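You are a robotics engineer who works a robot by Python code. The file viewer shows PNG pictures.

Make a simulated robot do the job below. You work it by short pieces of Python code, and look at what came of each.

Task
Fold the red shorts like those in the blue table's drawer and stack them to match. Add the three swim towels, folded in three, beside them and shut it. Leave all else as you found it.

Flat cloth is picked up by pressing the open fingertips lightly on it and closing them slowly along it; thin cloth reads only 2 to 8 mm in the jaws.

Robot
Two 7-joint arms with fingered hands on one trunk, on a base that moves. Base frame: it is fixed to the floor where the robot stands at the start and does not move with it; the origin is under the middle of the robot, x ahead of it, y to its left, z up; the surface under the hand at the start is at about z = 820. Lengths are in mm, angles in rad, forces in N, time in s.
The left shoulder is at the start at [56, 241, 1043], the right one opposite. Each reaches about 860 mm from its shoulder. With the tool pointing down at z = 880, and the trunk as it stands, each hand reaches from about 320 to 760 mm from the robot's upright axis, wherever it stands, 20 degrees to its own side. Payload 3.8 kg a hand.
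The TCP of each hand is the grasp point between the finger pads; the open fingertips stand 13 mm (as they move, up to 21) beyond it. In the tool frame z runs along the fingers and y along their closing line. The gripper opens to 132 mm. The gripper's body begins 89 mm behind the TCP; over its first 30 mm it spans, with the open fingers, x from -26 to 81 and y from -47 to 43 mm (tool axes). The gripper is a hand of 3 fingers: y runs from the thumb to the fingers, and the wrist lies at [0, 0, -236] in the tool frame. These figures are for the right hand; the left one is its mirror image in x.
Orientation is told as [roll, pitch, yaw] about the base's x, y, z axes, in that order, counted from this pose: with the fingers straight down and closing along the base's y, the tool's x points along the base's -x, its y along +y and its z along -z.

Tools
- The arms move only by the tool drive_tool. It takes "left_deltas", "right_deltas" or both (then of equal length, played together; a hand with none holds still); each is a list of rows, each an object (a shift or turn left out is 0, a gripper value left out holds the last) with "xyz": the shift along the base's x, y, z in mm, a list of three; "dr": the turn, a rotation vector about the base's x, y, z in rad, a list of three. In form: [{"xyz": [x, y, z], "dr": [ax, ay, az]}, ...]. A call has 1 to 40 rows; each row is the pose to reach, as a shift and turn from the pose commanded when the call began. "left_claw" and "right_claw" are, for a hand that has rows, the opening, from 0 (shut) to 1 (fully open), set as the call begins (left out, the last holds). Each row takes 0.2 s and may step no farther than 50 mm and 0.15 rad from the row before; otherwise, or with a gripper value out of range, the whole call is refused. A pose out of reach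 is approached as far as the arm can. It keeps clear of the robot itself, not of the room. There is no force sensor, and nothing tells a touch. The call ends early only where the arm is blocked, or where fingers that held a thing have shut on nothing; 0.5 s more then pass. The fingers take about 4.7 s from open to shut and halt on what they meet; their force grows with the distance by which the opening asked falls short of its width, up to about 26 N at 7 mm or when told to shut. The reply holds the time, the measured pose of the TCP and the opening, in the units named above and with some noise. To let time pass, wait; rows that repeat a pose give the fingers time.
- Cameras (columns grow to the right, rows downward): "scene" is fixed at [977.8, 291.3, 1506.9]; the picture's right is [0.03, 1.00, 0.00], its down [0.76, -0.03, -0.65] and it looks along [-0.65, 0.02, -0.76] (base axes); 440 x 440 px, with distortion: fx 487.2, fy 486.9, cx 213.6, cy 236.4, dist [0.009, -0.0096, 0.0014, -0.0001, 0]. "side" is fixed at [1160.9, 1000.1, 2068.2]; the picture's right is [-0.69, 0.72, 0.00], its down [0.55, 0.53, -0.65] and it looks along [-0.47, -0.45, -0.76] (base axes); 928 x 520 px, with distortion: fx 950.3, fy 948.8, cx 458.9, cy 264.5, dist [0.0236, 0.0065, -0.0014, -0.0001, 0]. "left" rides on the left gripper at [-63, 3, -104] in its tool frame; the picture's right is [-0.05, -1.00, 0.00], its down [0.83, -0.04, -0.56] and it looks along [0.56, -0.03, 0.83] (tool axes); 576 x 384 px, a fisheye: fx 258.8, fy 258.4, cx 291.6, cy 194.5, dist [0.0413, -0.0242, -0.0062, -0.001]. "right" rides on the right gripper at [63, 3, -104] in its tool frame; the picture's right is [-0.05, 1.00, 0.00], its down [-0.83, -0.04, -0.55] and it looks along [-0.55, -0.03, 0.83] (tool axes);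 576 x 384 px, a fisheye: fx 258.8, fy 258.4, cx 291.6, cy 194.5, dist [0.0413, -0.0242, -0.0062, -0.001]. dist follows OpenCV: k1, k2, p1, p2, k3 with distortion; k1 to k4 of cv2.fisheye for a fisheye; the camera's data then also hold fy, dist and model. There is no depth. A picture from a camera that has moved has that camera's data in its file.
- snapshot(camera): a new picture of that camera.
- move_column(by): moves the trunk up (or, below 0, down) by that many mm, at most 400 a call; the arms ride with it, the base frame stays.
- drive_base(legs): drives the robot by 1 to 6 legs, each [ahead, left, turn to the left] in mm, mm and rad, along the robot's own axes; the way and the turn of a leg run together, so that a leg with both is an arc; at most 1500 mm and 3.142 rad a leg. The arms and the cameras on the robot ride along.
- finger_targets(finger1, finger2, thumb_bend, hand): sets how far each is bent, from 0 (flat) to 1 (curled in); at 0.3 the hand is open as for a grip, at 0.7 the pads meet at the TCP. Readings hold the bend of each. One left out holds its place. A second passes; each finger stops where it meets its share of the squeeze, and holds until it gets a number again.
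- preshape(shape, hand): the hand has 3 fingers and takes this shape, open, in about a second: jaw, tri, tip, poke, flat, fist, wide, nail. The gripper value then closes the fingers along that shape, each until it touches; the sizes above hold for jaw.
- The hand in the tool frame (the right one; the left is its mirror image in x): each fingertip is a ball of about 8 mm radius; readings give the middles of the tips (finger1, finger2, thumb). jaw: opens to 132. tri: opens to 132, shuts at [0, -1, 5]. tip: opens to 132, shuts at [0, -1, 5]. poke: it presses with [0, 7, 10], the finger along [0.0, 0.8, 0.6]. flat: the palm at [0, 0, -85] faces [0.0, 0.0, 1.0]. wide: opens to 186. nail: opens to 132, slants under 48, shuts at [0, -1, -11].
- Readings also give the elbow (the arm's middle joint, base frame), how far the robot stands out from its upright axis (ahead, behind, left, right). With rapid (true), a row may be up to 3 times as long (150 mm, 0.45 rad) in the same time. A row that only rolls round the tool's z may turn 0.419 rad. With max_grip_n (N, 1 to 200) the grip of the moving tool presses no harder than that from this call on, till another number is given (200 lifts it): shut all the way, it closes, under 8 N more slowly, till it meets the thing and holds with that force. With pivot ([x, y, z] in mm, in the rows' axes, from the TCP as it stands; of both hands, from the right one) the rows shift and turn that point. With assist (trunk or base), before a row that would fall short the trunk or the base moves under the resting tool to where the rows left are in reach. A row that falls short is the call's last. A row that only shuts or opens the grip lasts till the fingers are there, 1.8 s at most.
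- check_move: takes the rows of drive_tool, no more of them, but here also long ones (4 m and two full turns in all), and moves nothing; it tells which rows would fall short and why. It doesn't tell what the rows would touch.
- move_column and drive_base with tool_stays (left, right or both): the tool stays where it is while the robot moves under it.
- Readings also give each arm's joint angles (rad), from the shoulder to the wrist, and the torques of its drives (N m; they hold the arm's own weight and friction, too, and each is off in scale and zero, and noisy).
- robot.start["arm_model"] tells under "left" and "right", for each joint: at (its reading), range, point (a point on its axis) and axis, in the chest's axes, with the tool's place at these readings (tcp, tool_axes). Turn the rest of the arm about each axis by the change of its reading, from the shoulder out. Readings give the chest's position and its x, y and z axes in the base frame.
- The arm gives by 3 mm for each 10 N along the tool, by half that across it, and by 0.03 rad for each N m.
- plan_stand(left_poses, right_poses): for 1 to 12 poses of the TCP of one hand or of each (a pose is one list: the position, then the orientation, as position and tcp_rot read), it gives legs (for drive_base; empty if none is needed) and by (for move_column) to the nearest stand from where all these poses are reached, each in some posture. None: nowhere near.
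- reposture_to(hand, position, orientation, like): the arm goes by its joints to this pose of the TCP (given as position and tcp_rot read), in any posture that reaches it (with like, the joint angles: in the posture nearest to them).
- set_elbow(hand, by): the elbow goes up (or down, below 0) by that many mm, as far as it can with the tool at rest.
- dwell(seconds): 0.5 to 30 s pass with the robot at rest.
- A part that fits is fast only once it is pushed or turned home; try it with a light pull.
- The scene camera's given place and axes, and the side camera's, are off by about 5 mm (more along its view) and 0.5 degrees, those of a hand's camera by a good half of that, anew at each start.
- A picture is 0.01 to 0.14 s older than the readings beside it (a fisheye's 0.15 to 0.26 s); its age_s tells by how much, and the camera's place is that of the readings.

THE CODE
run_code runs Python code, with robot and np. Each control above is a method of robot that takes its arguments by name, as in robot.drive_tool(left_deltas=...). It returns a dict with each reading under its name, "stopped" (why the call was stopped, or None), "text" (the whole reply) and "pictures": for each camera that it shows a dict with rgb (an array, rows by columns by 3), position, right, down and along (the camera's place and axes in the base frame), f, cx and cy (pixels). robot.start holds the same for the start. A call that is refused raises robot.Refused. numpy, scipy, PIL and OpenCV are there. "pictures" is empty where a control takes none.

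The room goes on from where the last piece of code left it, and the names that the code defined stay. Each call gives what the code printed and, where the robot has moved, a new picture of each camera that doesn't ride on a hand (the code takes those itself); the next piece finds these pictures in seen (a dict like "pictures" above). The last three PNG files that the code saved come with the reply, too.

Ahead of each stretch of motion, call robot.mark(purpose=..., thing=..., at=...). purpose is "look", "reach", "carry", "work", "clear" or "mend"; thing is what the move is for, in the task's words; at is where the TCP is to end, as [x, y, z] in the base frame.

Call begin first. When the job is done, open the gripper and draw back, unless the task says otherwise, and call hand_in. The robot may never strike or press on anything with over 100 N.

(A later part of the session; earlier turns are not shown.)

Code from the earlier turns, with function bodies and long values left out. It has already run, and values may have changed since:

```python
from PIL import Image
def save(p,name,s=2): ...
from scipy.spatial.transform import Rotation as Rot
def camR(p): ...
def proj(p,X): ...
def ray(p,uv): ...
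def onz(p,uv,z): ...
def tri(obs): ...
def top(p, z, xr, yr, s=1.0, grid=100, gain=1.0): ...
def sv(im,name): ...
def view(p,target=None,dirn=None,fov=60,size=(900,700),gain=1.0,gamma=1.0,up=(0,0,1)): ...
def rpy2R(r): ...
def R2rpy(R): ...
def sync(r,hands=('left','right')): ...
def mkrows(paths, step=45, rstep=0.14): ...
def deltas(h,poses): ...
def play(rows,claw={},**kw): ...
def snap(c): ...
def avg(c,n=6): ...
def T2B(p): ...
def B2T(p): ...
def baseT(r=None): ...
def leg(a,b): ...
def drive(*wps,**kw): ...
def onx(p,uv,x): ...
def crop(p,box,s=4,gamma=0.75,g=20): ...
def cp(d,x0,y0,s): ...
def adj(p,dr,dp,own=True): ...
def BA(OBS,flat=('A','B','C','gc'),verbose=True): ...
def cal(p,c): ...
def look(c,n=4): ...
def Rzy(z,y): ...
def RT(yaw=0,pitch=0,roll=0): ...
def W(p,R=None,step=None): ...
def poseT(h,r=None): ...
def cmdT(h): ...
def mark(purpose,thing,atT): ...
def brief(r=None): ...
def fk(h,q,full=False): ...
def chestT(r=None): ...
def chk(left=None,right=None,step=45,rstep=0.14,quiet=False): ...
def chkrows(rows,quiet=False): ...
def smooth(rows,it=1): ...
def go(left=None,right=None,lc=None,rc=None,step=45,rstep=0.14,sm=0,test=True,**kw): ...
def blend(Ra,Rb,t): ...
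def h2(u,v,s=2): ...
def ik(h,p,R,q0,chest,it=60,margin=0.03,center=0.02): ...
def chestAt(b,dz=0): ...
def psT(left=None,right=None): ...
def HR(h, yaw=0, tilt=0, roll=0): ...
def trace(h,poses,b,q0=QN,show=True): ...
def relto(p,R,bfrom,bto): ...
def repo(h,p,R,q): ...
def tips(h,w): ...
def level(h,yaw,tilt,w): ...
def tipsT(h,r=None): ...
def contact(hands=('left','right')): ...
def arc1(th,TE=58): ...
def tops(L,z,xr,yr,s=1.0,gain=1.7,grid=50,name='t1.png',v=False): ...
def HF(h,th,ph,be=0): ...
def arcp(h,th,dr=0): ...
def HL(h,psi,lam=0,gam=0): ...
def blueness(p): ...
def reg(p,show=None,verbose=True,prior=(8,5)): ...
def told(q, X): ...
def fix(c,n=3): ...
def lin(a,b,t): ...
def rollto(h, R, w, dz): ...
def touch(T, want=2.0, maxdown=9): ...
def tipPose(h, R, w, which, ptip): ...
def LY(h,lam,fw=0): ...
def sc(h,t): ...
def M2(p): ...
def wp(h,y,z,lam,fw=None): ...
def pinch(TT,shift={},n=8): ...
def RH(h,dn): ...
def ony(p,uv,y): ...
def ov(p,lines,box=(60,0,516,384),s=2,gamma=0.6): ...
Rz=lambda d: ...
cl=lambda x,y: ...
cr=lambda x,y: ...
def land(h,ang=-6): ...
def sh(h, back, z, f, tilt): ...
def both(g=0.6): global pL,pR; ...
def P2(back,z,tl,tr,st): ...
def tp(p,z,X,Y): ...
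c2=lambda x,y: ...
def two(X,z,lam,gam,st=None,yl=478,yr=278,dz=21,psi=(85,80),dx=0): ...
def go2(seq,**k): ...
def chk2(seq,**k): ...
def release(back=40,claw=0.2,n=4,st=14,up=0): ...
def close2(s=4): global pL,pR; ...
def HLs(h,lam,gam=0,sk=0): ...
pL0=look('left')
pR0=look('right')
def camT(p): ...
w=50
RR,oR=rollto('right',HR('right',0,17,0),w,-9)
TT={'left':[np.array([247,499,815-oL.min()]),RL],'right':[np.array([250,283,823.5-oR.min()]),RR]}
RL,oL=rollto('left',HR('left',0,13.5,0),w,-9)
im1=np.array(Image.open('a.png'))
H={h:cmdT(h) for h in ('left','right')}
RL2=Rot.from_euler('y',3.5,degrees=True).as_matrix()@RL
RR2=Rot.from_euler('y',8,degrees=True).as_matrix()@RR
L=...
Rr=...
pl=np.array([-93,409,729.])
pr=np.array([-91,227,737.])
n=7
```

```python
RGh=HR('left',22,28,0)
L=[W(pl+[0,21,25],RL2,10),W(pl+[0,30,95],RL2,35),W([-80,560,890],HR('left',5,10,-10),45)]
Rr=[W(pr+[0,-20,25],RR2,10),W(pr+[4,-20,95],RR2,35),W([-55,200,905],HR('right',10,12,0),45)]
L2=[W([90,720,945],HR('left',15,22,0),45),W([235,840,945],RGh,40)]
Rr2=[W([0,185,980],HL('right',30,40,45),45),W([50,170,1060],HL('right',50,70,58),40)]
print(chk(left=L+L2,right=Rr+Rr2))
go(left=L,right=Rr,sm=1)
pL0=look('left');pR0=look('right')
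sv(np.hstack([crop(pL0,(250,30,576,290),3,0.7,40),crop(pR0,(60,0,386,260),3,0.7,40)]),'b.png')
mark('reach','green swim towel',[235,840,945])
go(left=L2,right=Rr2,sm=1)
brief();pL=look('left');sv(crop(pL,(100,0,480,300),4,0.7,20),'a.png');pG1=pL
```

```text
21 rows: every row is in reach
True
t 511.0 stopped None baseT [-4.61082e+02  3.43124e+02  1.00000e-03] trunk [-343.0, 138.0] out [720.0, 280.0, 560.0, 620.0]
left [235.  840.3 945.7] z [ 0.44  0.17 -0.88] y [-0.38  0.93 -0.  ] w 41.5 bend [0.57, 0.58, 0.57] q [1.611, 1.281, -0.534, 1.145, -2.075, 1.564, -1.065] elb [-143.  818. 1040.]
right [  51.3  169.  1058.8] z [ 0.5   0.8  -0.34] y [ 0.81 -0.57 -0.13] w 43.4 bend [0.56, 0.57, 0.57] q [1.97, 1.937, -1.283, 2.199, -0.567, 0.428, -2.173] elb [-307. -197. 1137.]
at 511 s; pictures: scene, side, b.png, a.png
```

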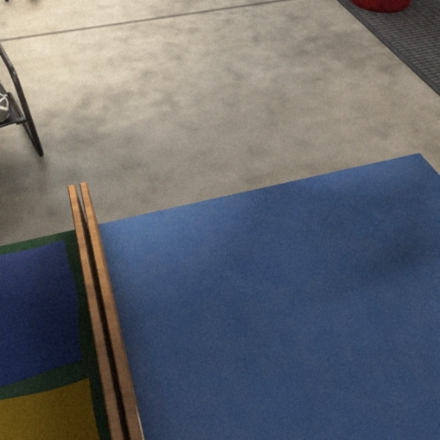

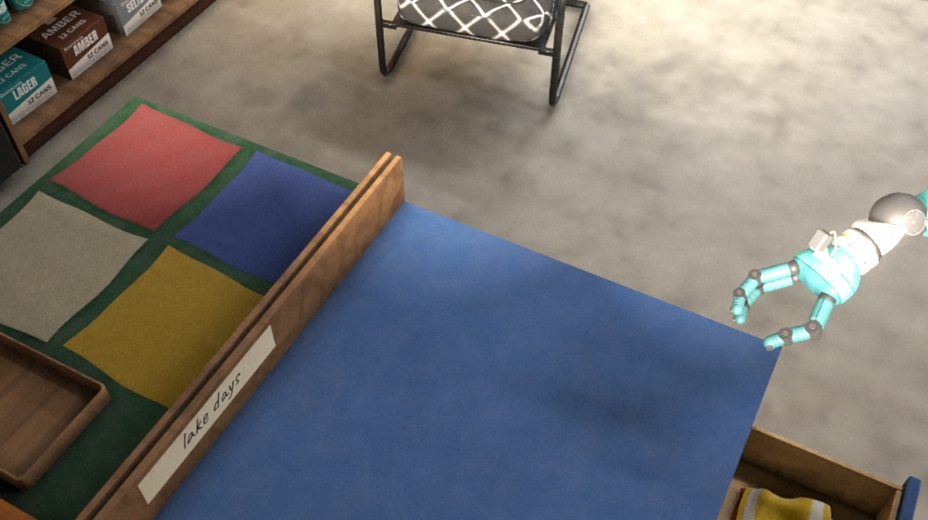

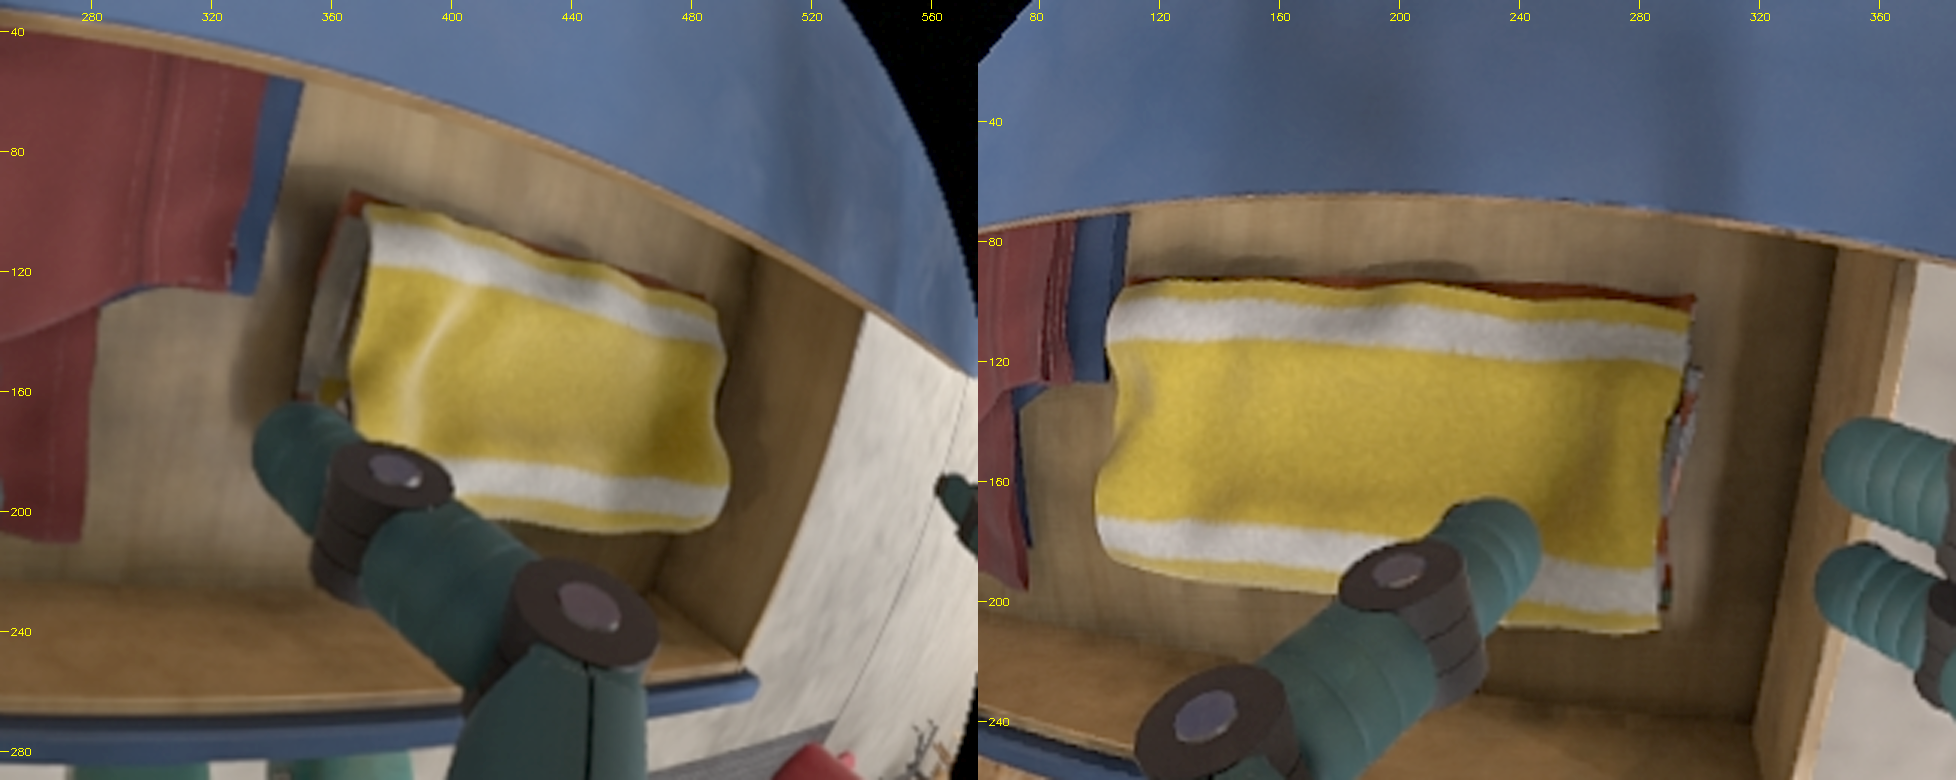

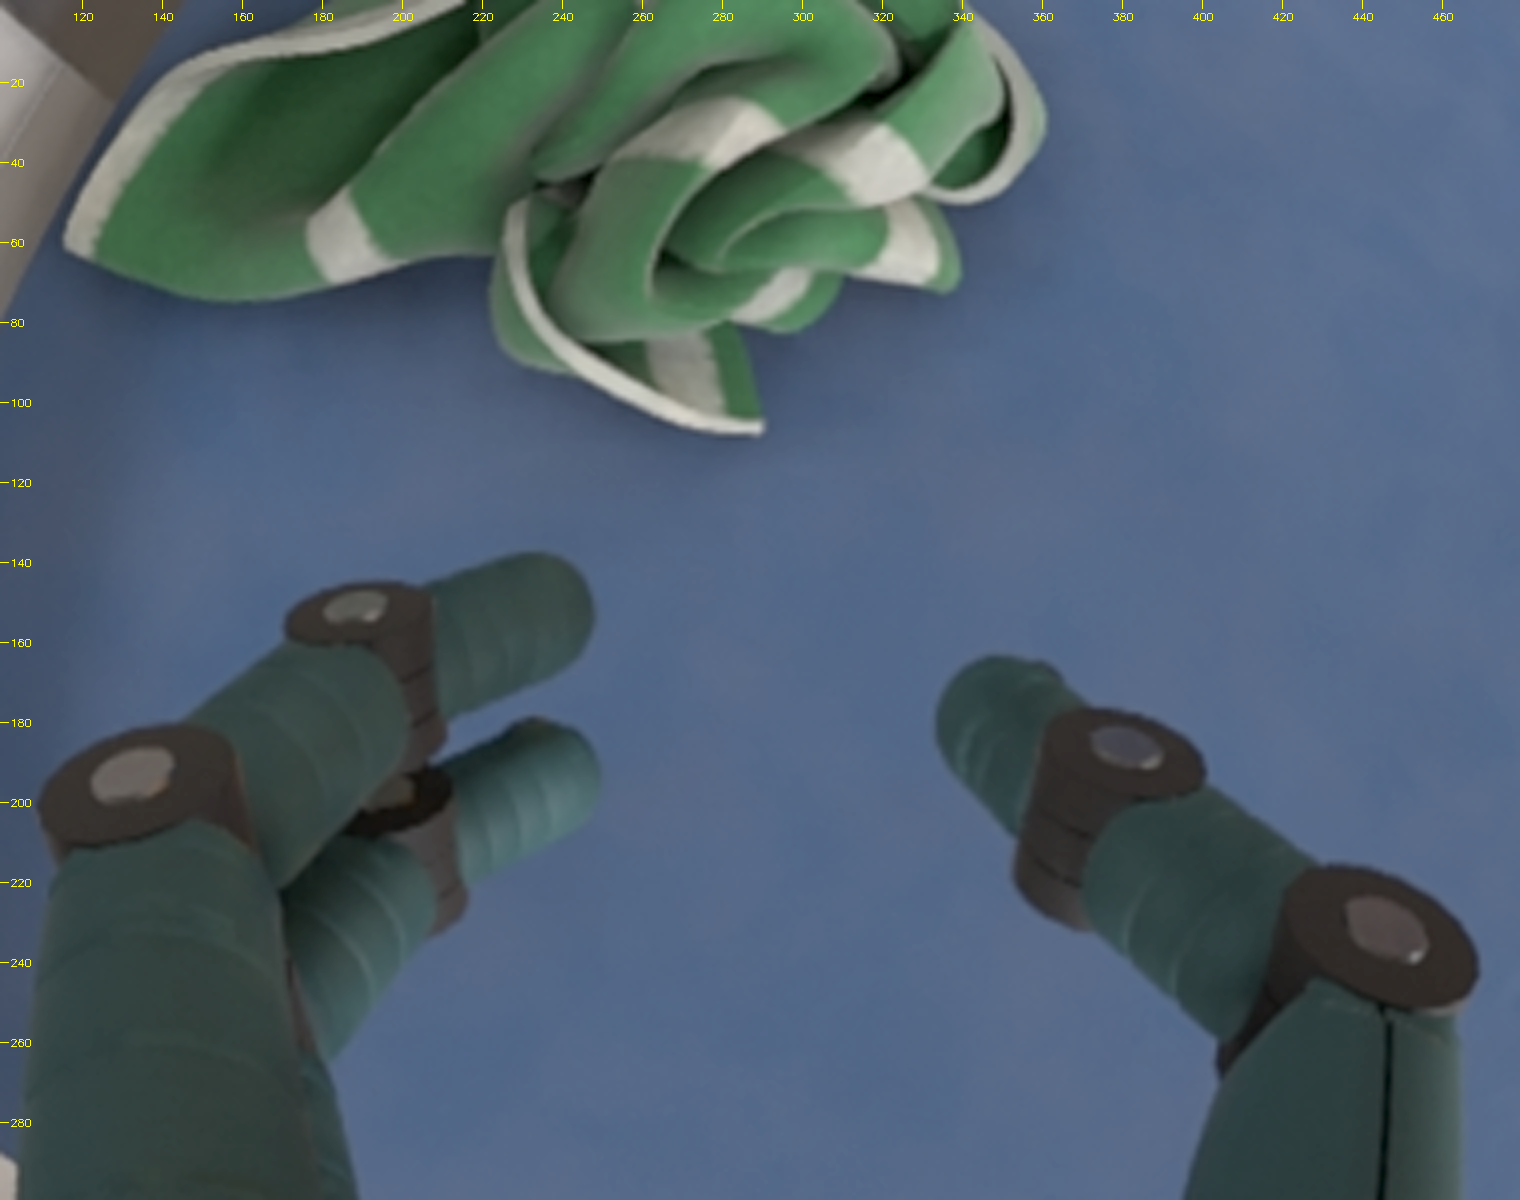

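```python
sv(crop(pL0,(335,85,435,185),11,0.5,10),'b.png');sv(crop(pR0,(240,85,320,220),8,0.5,10),'c.png')
print(pL0['position'],pR0['position'])
for a,b in (((371,99),(110,96)),((488,132),(295,104)),((489,204),(287,209))):
    print(tri([(pL0,a),(pR0,b)]))
```

```text
[ -37.82065668  583.49115805 1005.66771714] [ -14.29349925  201.74042227 1015.6137187 ]
(array([-27.12272873, 438.11229527, 728.74679788]), [4.5182930368939855, 4.518293036893997])
(array([-26.45375845, 201.24669603, 721.04436152]), [4.914406778658578, 4.914406778658571])
(array([-136.14670242,  195.71238244,  762.26985669]), [5.145796143517622, 5.145796143517721])
at 511 s; pictures: b.png, c.png
```

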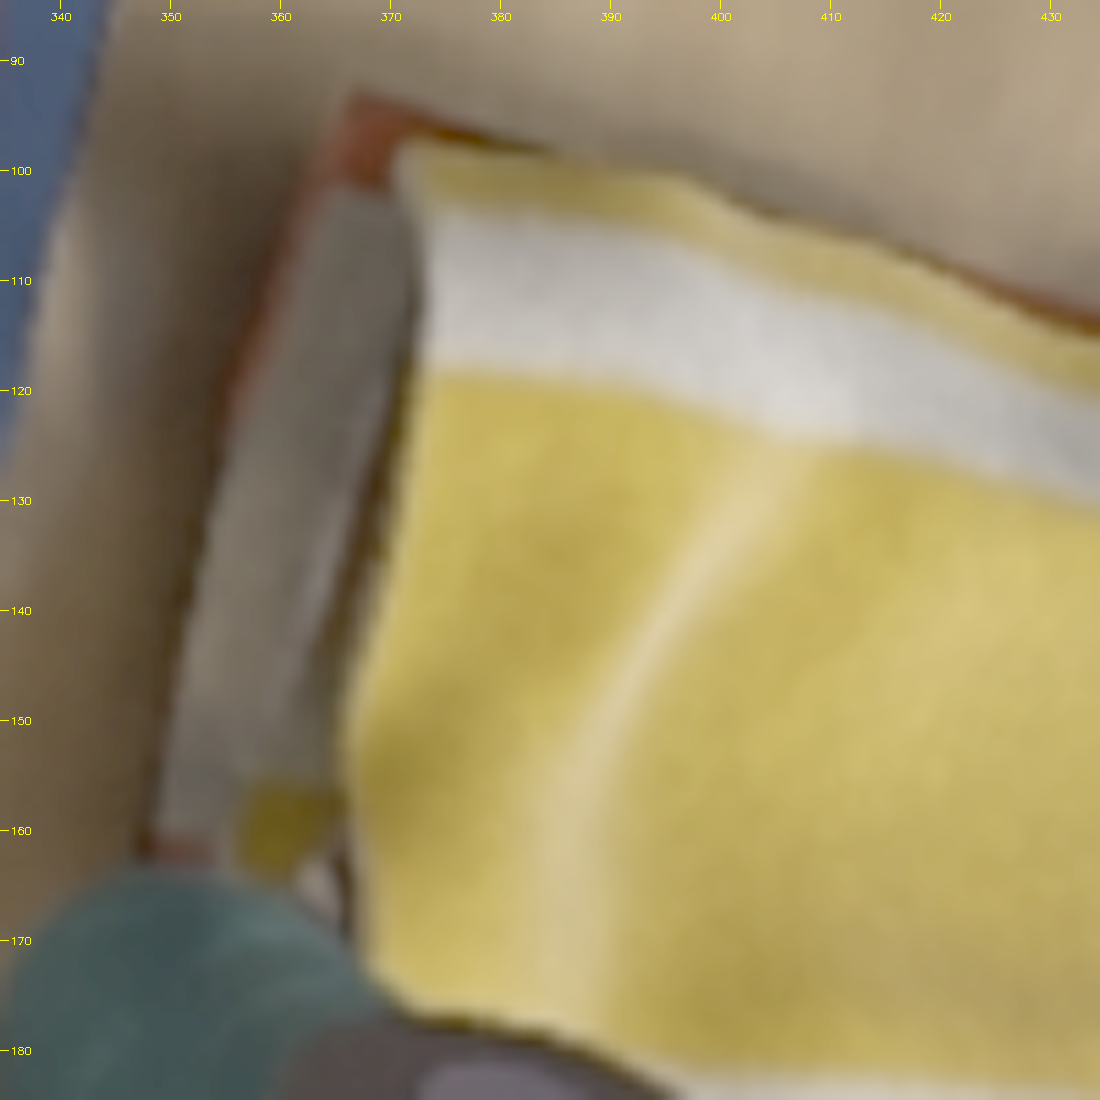

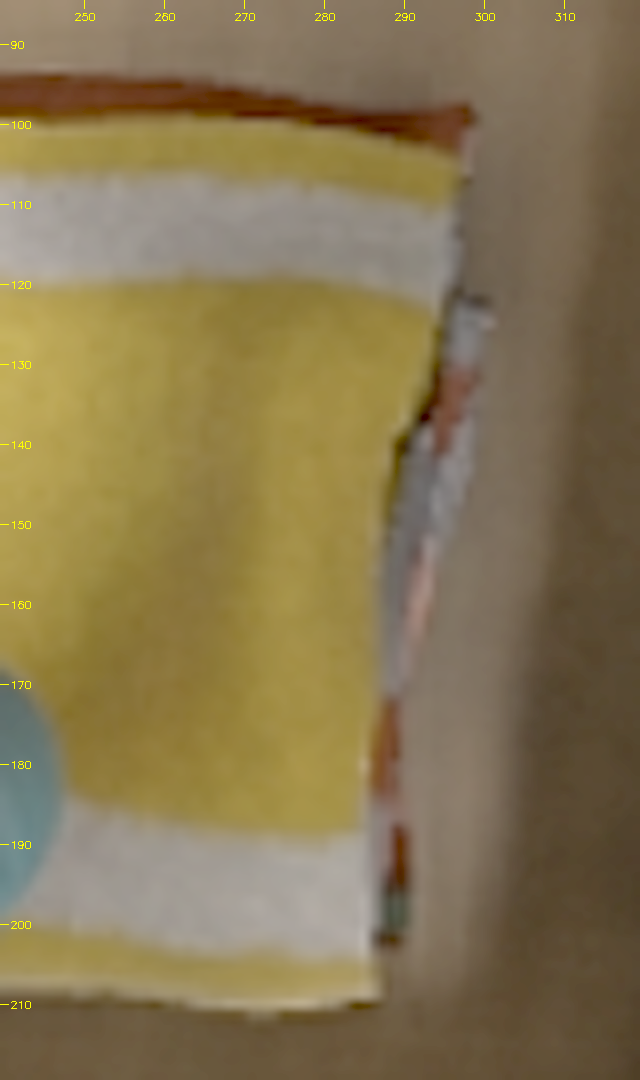

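```python
print(ony(pR0,[(110,96),(103,110),(105,130),(104,148),(99,165),(100,178),(106,187)],443).round())
print(ony(pL0,[(488,132),(491,150),(488,168),(493,190),(489,204)],188).round())
print(onz(pL,[(290,107),(262,103),(240,88),(228,65),(278,81),(116,60)],830).round())
```

```text
Traceback (most recent call last):
  File "code214", line 1, in <module>
    print(ony(pR0,[(110,96),(103,110),(105,130),(104,148),(99,165),(100,178),(106,187)],443).round())
          ~~~^^^^^^^^^^^^^^^^^^^^^^^^^^^^^^^^^^^^^^^^^^^^^^^^^^^^^^^^^^^^^^^^^^^^^^^^^^^^^^^
  File "code98", line 2, in ony
    d=np.array(ray(p,uv)).reshape(-1);o=p['position'];return o+d*(y-o[1])/d[1]
                                                             ~^~~~~~~~~~~~~~~~
ValueError: operands could not be broadcast together with shapes (3,) (21,)
at 511 s; pictures: none, as the robot has not moved
```

```python
print(np.array([ony(pR0,u,443) for u in [(110,96),(103,110),(105,130),(104,148),(99,165),(100,178),(106,187)]]).round())
print(np.array([ony(pL0,u,188) for u in [(488,132),(491,150),(488,168),(493,190),(489,204)]]).round())
print(onz(pL,[(290,107),(262,103),(240,88),(228,65),(278,81),(116,60)],830).round());print(pL['position'])
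```

```text
[[ -23.  443.  723.]
 [ -40.  443.  738.]
 [ -67.  443.  734.]
 [ -90.  443.  738.]
 [-109.  443.  751.]
 [-127.  443.  752.]
 [-143.  443.  742.]]
[[ -31.  188.  711.]
 [ -59.  188.  728.]
 [ -89.  188.  733.]
 [-119.  188.  757.]
 [-143.  188.  760.]]
[[ 295.  862.  830.]
 [ 287.  888.  830.]
 [ 293.  914.  830.]
 [ 310.  936.  830.]
 [ 314.  884.  830.]
 [ 277. 1069.  830.]]
[ 239.44425199  843.27407444 1070.46406702]
at 511 s; pictures: none, as the robot has not moved
```

```python
RGg=HL('left',66,42,-20);print(RGg.round(2))
pGg=np.array([293,884,840.])
print(chk(left=[W(pGg-RGg[:,2]*70,RGg,25),W(pGg,RGg)]))
```

```text
[[-0.39  0.67  0.63]
 [ 0.92  0.32  0.23]
 [-0.05  0.67 -0.74]]
14 rows: every row is in reach
True
at 511 s; pictures: scene, side
```

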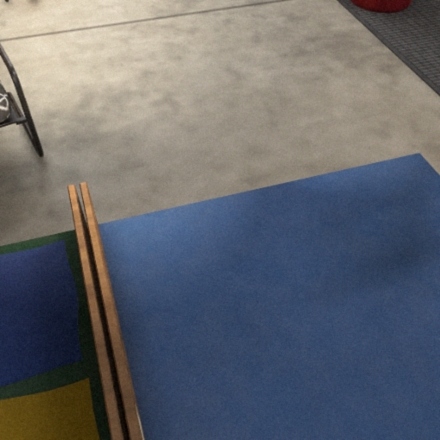

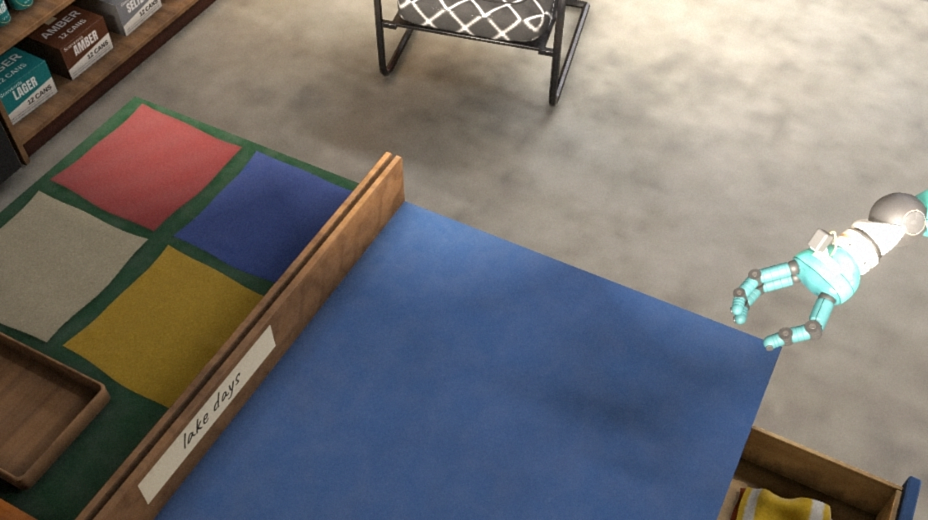

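```python
mark('reach','green swim towel',pGg)
go(left=[W(pGg-RGg[:,2]*70,RGg,25)],lc=36/132)
brief();pL=look('left');pG2=pL;sv(crop(pL,(130,20,450,280),4,0.7,20),'a.png')
```

```text
t 514.0 stopped None baseT [-4.61082e+02  3.43124e+02  1.00000e-03] trunk [-343.0, 138.0] out [740.0, 280.0, 580.0, 620.0]
left [250.2 868.  892.3] z [ 0.63  0.23 -0.74] y [0.67 0.31 0.67] w 35.3 bend [0.59, 0.59, 0.59] q [1.401, 1.45, -0.702, 1.346, -2.053, 1.08, -2.405] elb [-193.  856. 1034.]
right [  51.1  169.1 1058.6] z [ 0.5   0.8  -0.34] y [ 0.81 -0.57 -0.13] w 43.4 bend [0.56, 0.57, 0.57] q [1.97, 1.939, -1.283, 2.199, -0.567, 0.428, -2.171] elb [-306. -197. 1138.]
at 514 s; pictures: scene, side, a.png
```

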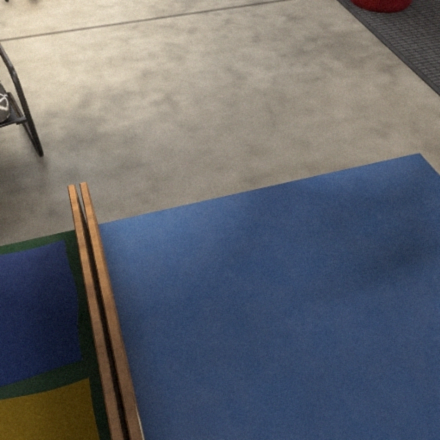

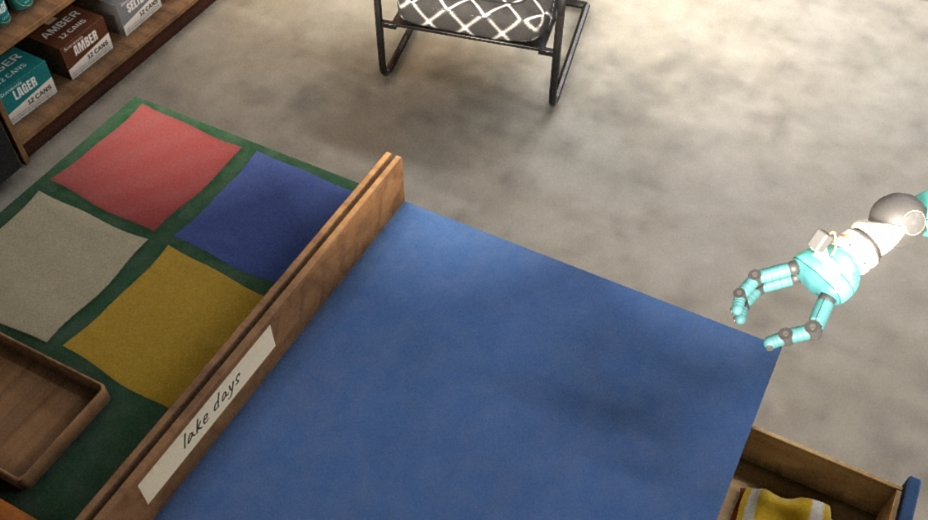

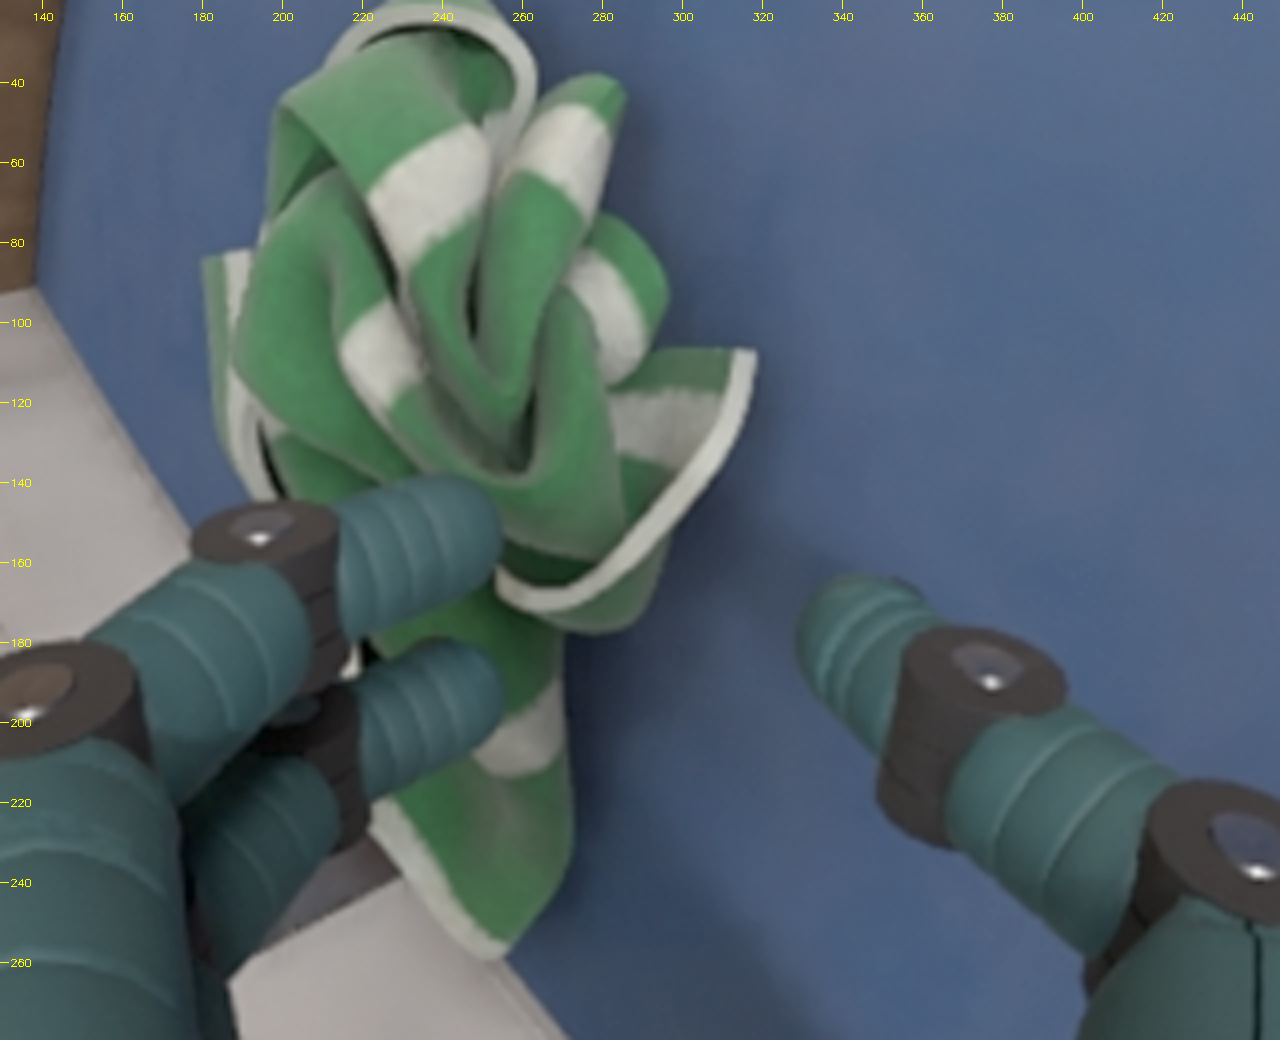

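```python
print('tip',tri([(pG1,(290,106)),(pG2,(317,107))]))
print('stripe a',tri([(pG1,(280,104)),(pG2,(312,118))]))
print('stripe b',tri([(pG1,(264,98)),(pG2,(299,139))]))
print('heap fold',tri([(pG1,(243,82)),(pG2,(280,157))]))
print('heap crest',tri([(pG1,(263,73)),(pG2,(261,137))]))
print('heap stripe',tri([(pG1,(290,76)),(pG2,(287,105))]))
print('edge under heap',onz(pG2,[(292,107)],818),onz(pG1,[(280,81)],818))
print((pGg+tips('left',36)@RGg.T).round())
```

```text
tip (array([297.05620003, 865.21088974, 816.06900471]), [2.2393295896230896, 2.2393295896230963])
stripe a (array([294.74656093, 874.40768373, 818.33515286]), [1.640644939425465, 1.6406449394253346])
stripe b (array([291.10867748, 889.60364888, 828.83276335]), [2.115936894243113, 2.115936894243208])
heap fold (array([297.43662553, 914.09279092, 831.71307789]), [1.6613023447501007, 1.6613023447503423])
heap crest (array([307.28591421, 895.79499071, 851.59714988]), [1.321422660024985, 1.3214226600249628])
heap stripe (array([323.69412076, 879.41818705, 817.89253318]), [4.162937266527486, 4.162937266527644])
edge under heap [[314.48949124 879.72750234 818.        ]] [[318.05299129 883.75050575 818.        ]]
[[318. 882. 854.]
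 [308. 904. 852.]
 [277. 876. 819.]]
at 514 s; pictures: none, as the robot has not moved
```

```python
print('big',tri([(pG1,(116,60)),(pG2,(253,258))]))
print('big stripe',tri([(pG1,(183,70)),(pG2,(270,207))]))
print('far',onz(pG2,[(181,84)],825))
tops([pG1,pG2],826,(250,400),(830,1100),3.4,gain=1.2,grid=20,name='t1.png')
sv(np.hstack([crop(pG1,(215,45,325,125),8,0.7,10),crop(pG2,(240,85,330,165),8,0.7,10)]),'b.png')
```

```text
big (array([ 276.80923041, 1076.14623798,  822.53990251]), [0.948928948350344, 0.9489289483502784])
big stripe (array([290.70289002, 984.59333223, 818.49731808]), [1.0417506393672609, 1.0417506393672185])
far [[485.99316816 952.33073801 825.        ]]
at 514 s; pictures: t1.png, b.png
```

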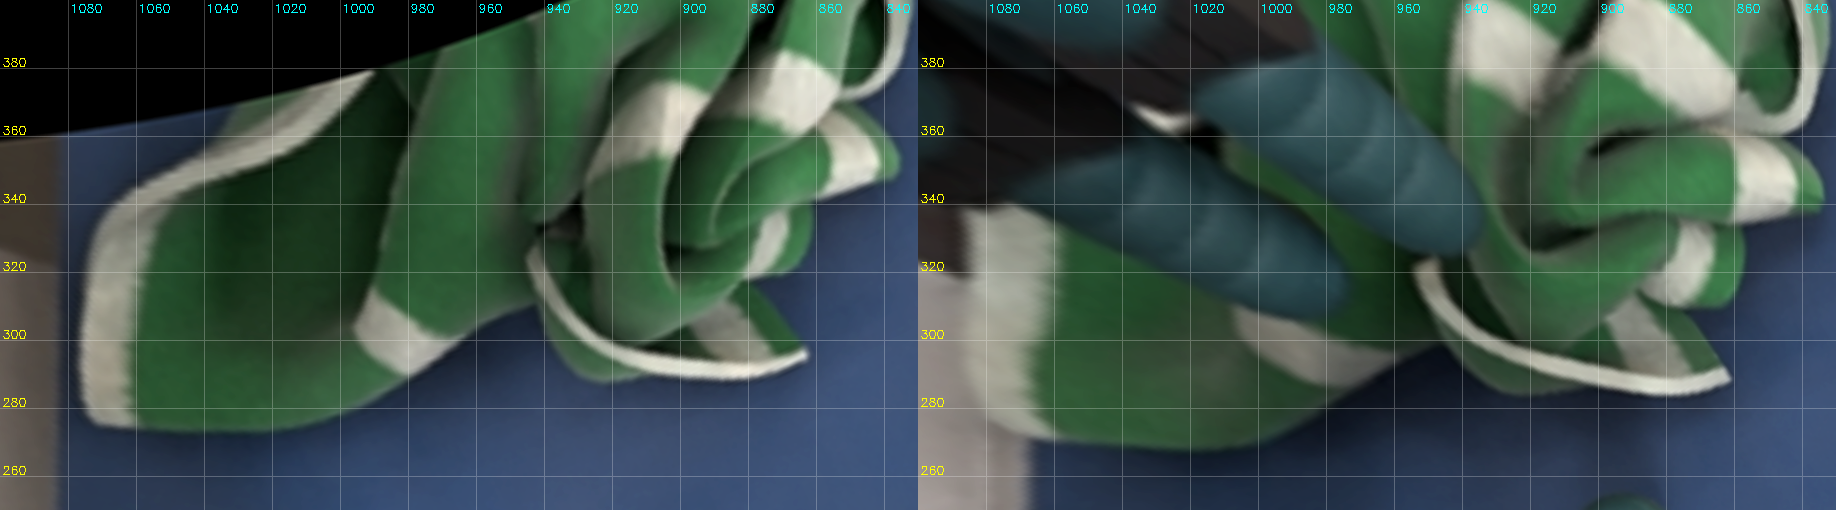

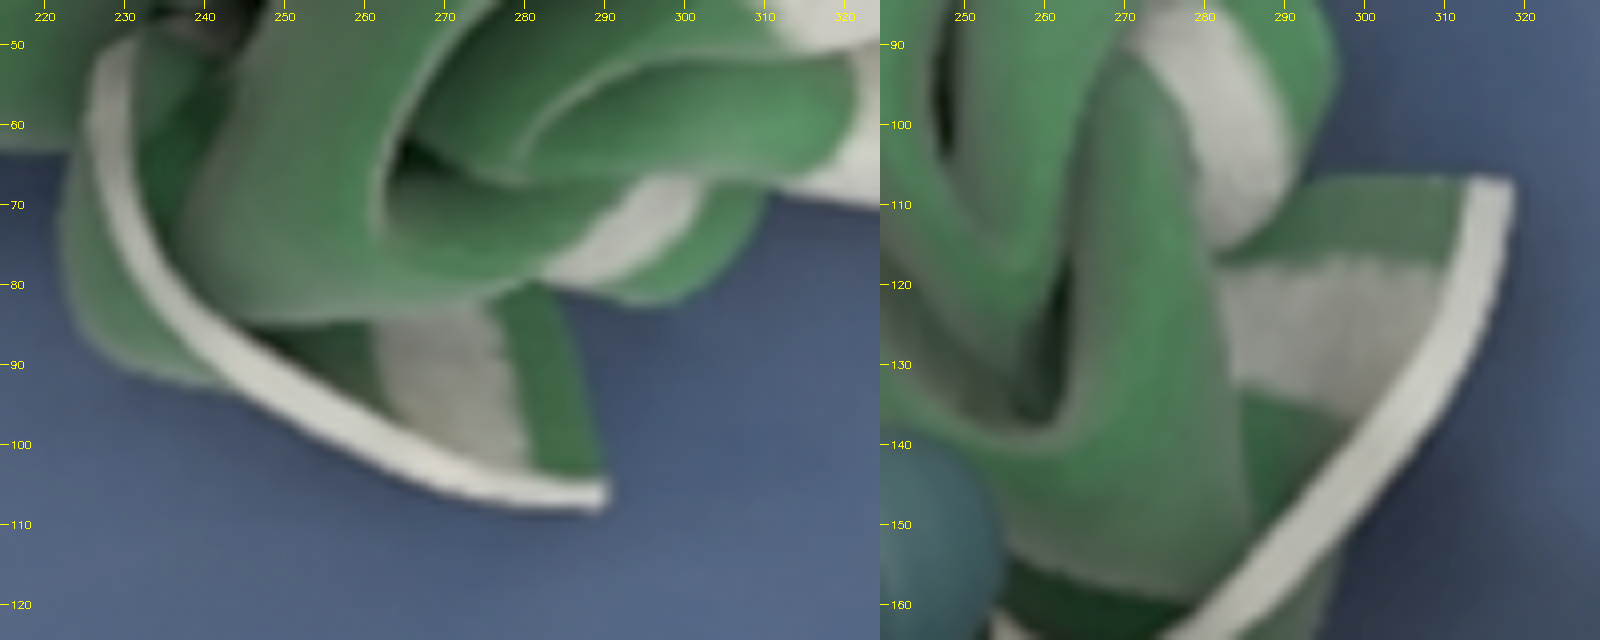

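```python
def linedir(p1,l1,p2,l2):
    n1=np.cross(*ray(p1,l1));n2=np.cross(*ray(p2,l2));v=np.cross(n1,n2);v/=np.linalg.norm(v)
    return v*np.sign(v[0]),np.degrees(np.arcsin(np.linalg.norm(np.cross(n1,n2))/np.linalg.norm(n1)/np.linalg.norm(n2)))
print(pG1['position'],pG2['position'])
print('short edge',linedir(pG1,[(290,104),(283,81)],pG2,[(313,106.5),(294,107)]))
print('stripe a',linedir(pG1,[(281,103),(276,83)],pG2,[(310,118),(284,117)]))
print('stripe b',linedir(pG1,[(264,97),(261,84)],pG2,[(299,137),(284,132)]))
for nm,a,b in (('tip',(290,106.5),(316,107)),('a',(280.5,106),(313.5,119)),('b',(263.5,100.5),(301.5,140))):
    print(nm,tri([(pG1,a),(pG2,b)]))
```

```text
[ 239.44425199  843.27407444 1070.46406702] [206.90697296 785.27147748 975.79375151]
short edge (array([ 0.70959856,  0.56123364, -0.42601253]), np.float64(11.097989581547983))
stripe a (array([ 0.75793528,  0.58039007, -0.29779436]), np.float64(12.494332850624437))
stripe b (array([ 0.67735126,  0.53270771, -0.50736355]), np.float64(25.73805272020554))
tip (array([296.2560166 , 864.66008382, 818.46112113]), [1.9783062157971434, 1.9783062157969606])
a (array([292.4546635 , 873.03215313, 820.17148776]), [1.919485935548163, 1.9194859355481044])
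b (array([288.84355789, 888.95976505, 828.52808969]), [1.9967178679557327, 1.9967178679559487])
at 514 s; pictures: none, as the robot has not moved
```

```python
RGg=HL('left',82,39,-27);print(RGg.round(2))
wg=21
p0=np.array([283,877,841.]);p1_=p0+[14,4,-7]
print((p0+tips('left',wg)@RGg.T).round(),(p1_+tips('left',0)@RGg.T).round())
print(chk(left=[W(p0-RGg[:,2]*25,RGg,20),W(p0,RGg,10),W(p1_,RGg)]))
go(left=[W(p0-RGg[:,2]*25,RGg,20),W(p0,RGg,10)],lc=wg/132)
contact(['left']);pL=look('left');pG3=pL;sv(crop(pL,(180,60,420,260),5,0.7,20),'a.png')
```

```text
[[-0.2   0.8   0.56]
 [ 0.96  0.04  0.29]
 [ 0.2   0.6  -0.78]]
[[302. 868. 845.]
 [297. 891. 850.]
 [270. 877. 826.]] [[308. 871. 832.]
 [303. 894. 837.]
 [292. 882. 826.]]
7 rows: every row is in reach
True
left err [ 0.6 -0.2  1.1] rot [ 0.002 -0.002 -0.001] tipz [837.8 843.7 819.8] tips [[-12.5, 17.6, 5.4], [11.9, 18.0, 4.6], [0.5, -19.2, 3.8]] w 20.5 tau [12.89, 9.62, 5.74, 0.84, -0.44, -0.57, 0.05]
at 516 s; pictures: scene, side, a.png
```

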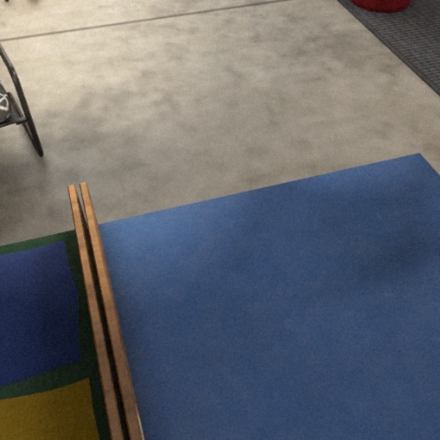

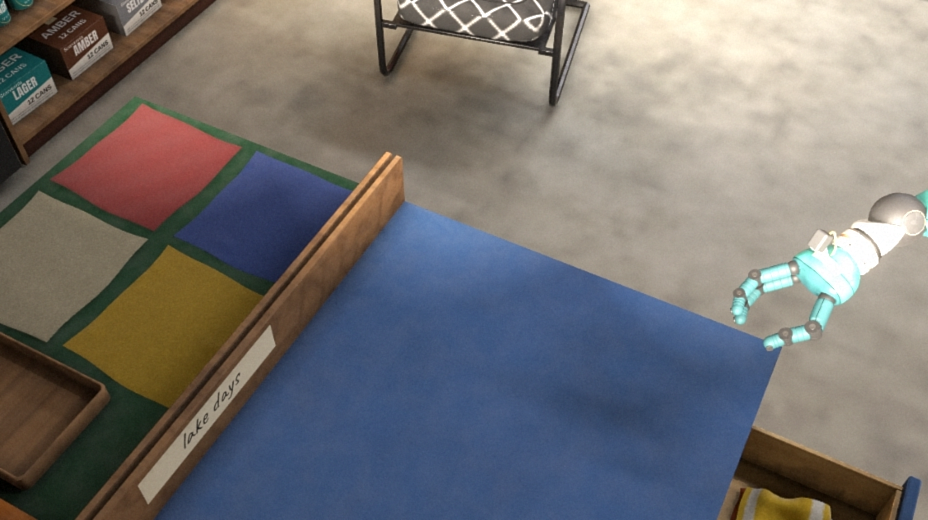

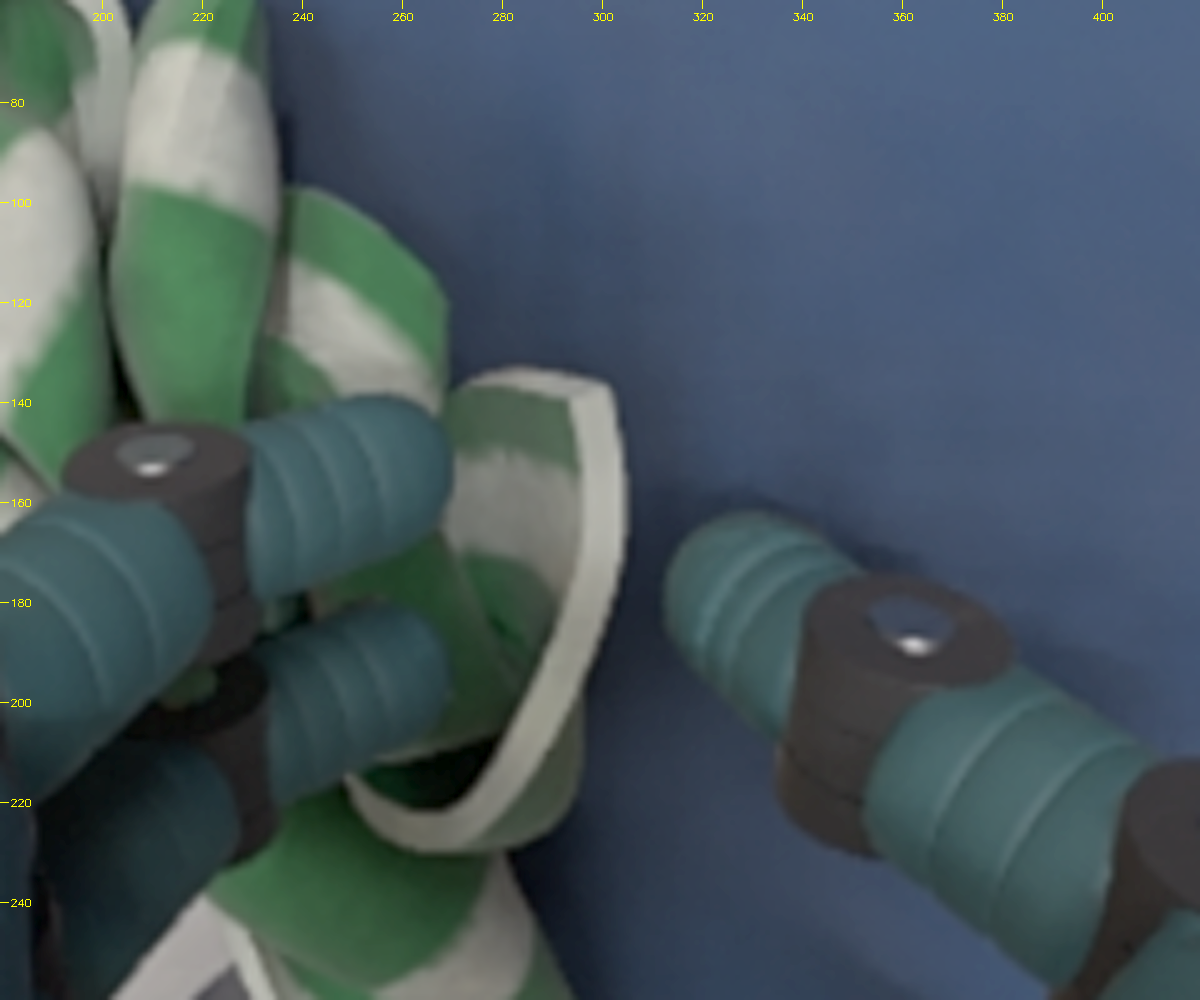

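```python
for nm,a,b,c in (('tip',(290,106.5),(316,107),(298,137)),('a',(280.5,106),(313.5,119),(300,153)),('b',(263.5,100.5),(301.5,140),(295,181))):
    print(nm,tri([(pG1,a),(pG3,c)]),tri([(pG2,b),(pG3,c)]))
print(tipsT('left'))
```

```text
tip (array([293.80681944, 864.25903521, 823.97419669]), [2.9966441463220472, 2.9966441463219047]) (array([287.66306751, 859.79464319, 829.93837468]), [0.4286006860120861, 0.42860068601224777])
a (array([290.29727751, 872.38016037, 825.23135226]), [2.8058475541187264, 2.805847554118833]) (array([285.11420916, 868.36839278, 829.96756804]), [0.34108800851024085, 0.34108800851015586])
b (array([287.71866116, 888.45215177, 829.98663685]), [2.6279901669509833, 2.62799016695121]) (array([285.26505402, 888.23038186, 830.70647693]), [0.5504510319669383, 0.5504510319668932])
[[303.29576935 867.15094511 845.83554183]
 [298.19896927 890.2896542  851.73323378]
 [270.26121866 877.59958243 827.79823495]]
at 516 s; pictures: none, as the robot has not moved
```

```python
rows=[W(p0+d,RGg) for d in ([1,0,-3.5],[5,1,-4.5],[9,1.5,-6],[11,2,-7.5],[12,2,-8.5],[12,2,-8.5])]
play({'left':rows},{'left':0})
p2=look('left');contact(['left'])
mark('carry','green swim towel',[255,845,885])
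go(left=[W(p0+[4,-4,6],RGg,10),W([255,845,885],RGg,20)])
brief();pL=look('left')
sv(np.hstack([crop(p2,(180,60,420,260),4,0.7,20),crop(pL,(180,60,420,260),4,0.7,20)]),'a.png')
```

```text
left err [0.7 0.1 0.7] rot [ 0.003 -0.002 -0.001] tipz [819.4 824.5 823. ] tips [[-12.2, -0.4, 3.9], [11.8, -0.1, 4.0], [-0.2, -0.3, 2.6]] w 0.0 tau [13.93, 9.16, 5.62, 1.0, -0.31, -0.46, 0.0]
t 519.0 stopped None baseT [-4.61082e+02  3.43124e+02  1.00000e-03] trunk [-343.0, 138.0] out [730.0, 280.0, 560.0, 620.0]
left [254.8 845.4 885.3] z [ 0.56  0.29 -0.78] y [0.8  0.04 0.6 ] w 0.0 bend [0.73, 0.72, 0.7] q [1.52, 1.379, -0.803, 1.326, -2.122, 1.211, -2.632] elb [-169.  839. 1034.]
right [  51.1  169.1 1058.6] z [ 0.5   0.8  -0.34] y [ 0.81 -0.57 -0.13] w 43.4 bend [0.56, 0.57, 0.57] q [1.97, 1.937, -1.283, 2.199, -0.567, 0.428, -2.171] elb [-307. -198. 1137.]
at 519 s; pictures: scene, side, a.png
```

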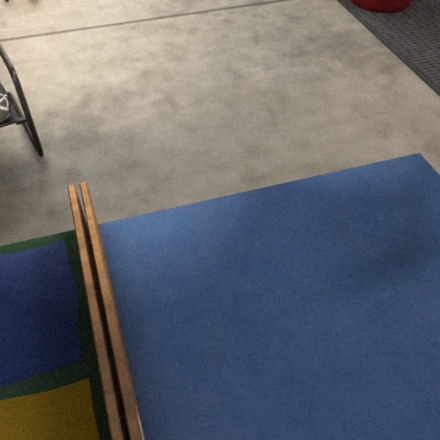

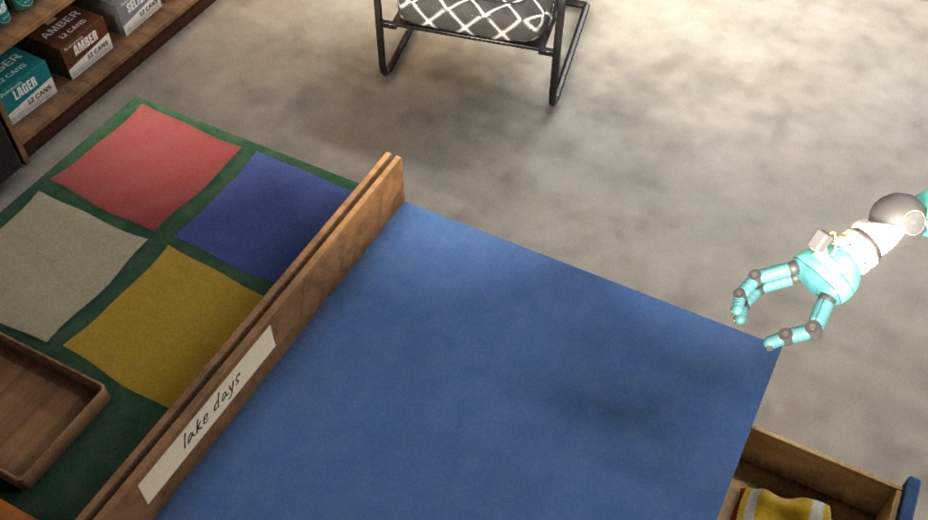

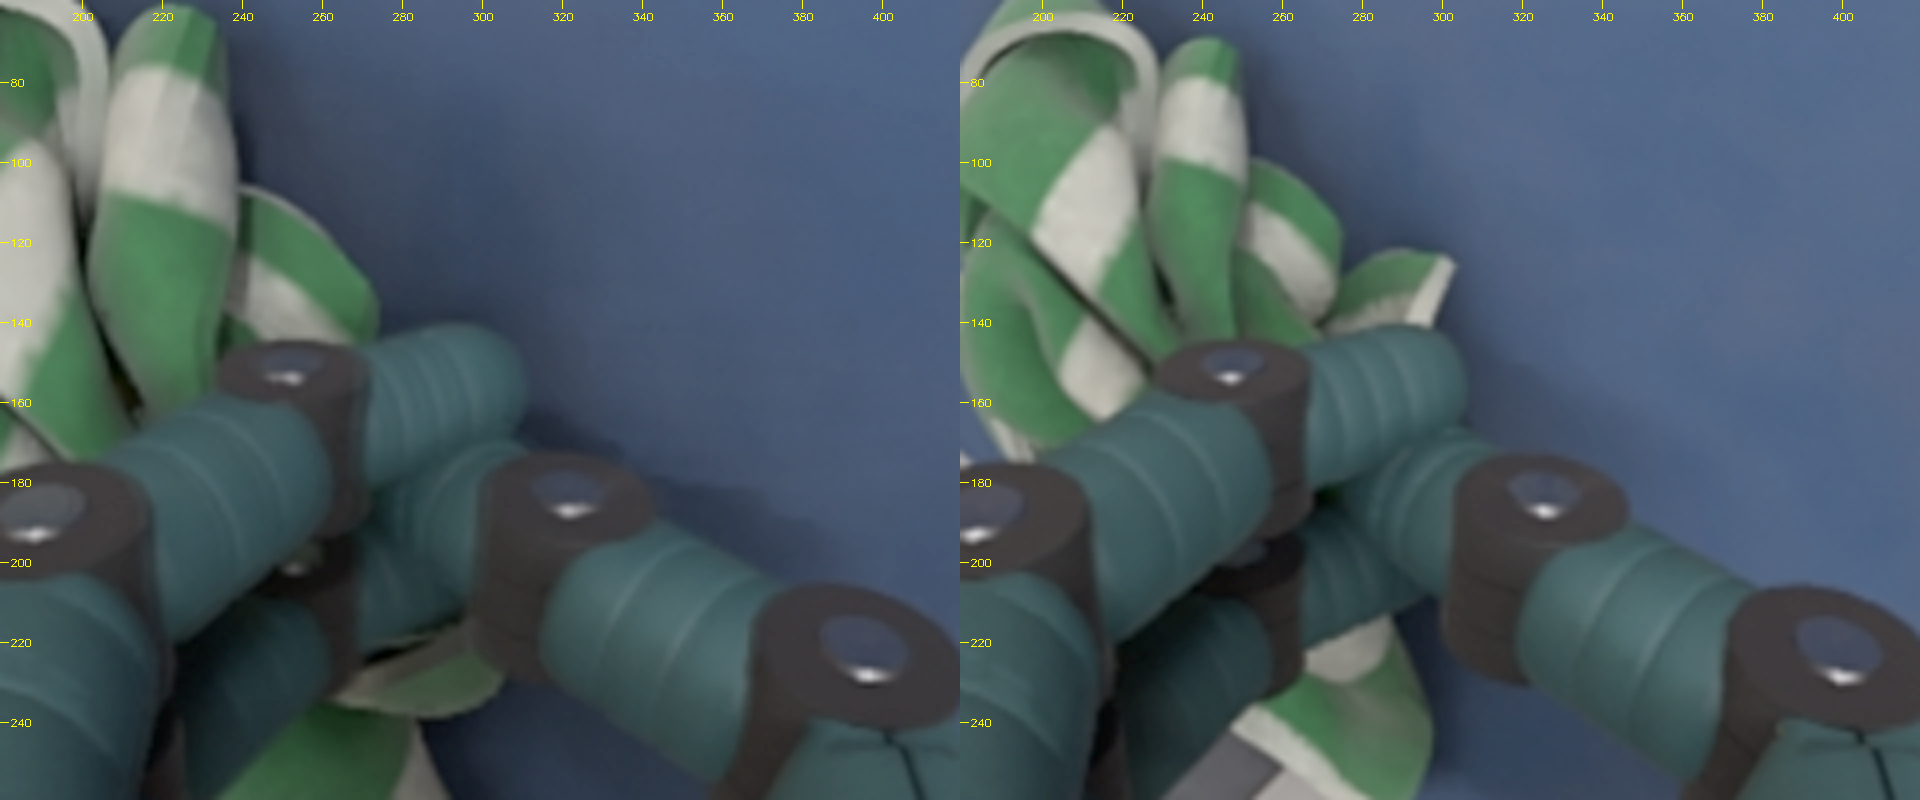

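```python
mark('mend','green swim towel',[283,879,836])
RGg=HL('left',82,37,-27)
wg=24
p0=np.array([280,879,836.5])
print((p0+tips('left',wg)@RGg.T).round(1))
go(left=[W(p0+[-14,-8,26],RGg,14),W(p0+[-2,-1,6],RGg,10),W(p0,RGg,6)],lc=wg/132)
TT={'left':[p0.copy(),RGg]}
contact(['left']);pL=look('left');pG4=pL;sv(crop(pL,(180,60,420,260),5,0.7,20),'a.png')
```

```text
[[300.6 869.8 841. ]
 [295.9 892.9 845.7]
 [264.9 879.  821.4]]
left err [0.1 0.2 1.3] rot [ 0.002  0.001 -0.   ] tipz [834.6 839.  814.1] tips [[-12.2, 20.4, 5.5], [11.9, 20.8, 6.2], [0.5, -21.4, 4.5]] w 24.3 tau [12.8, 9.1, 5.26, 0.78, -0.22, -0.37, -0.02]
at 521 s; pictures: scene, side, a.png
```

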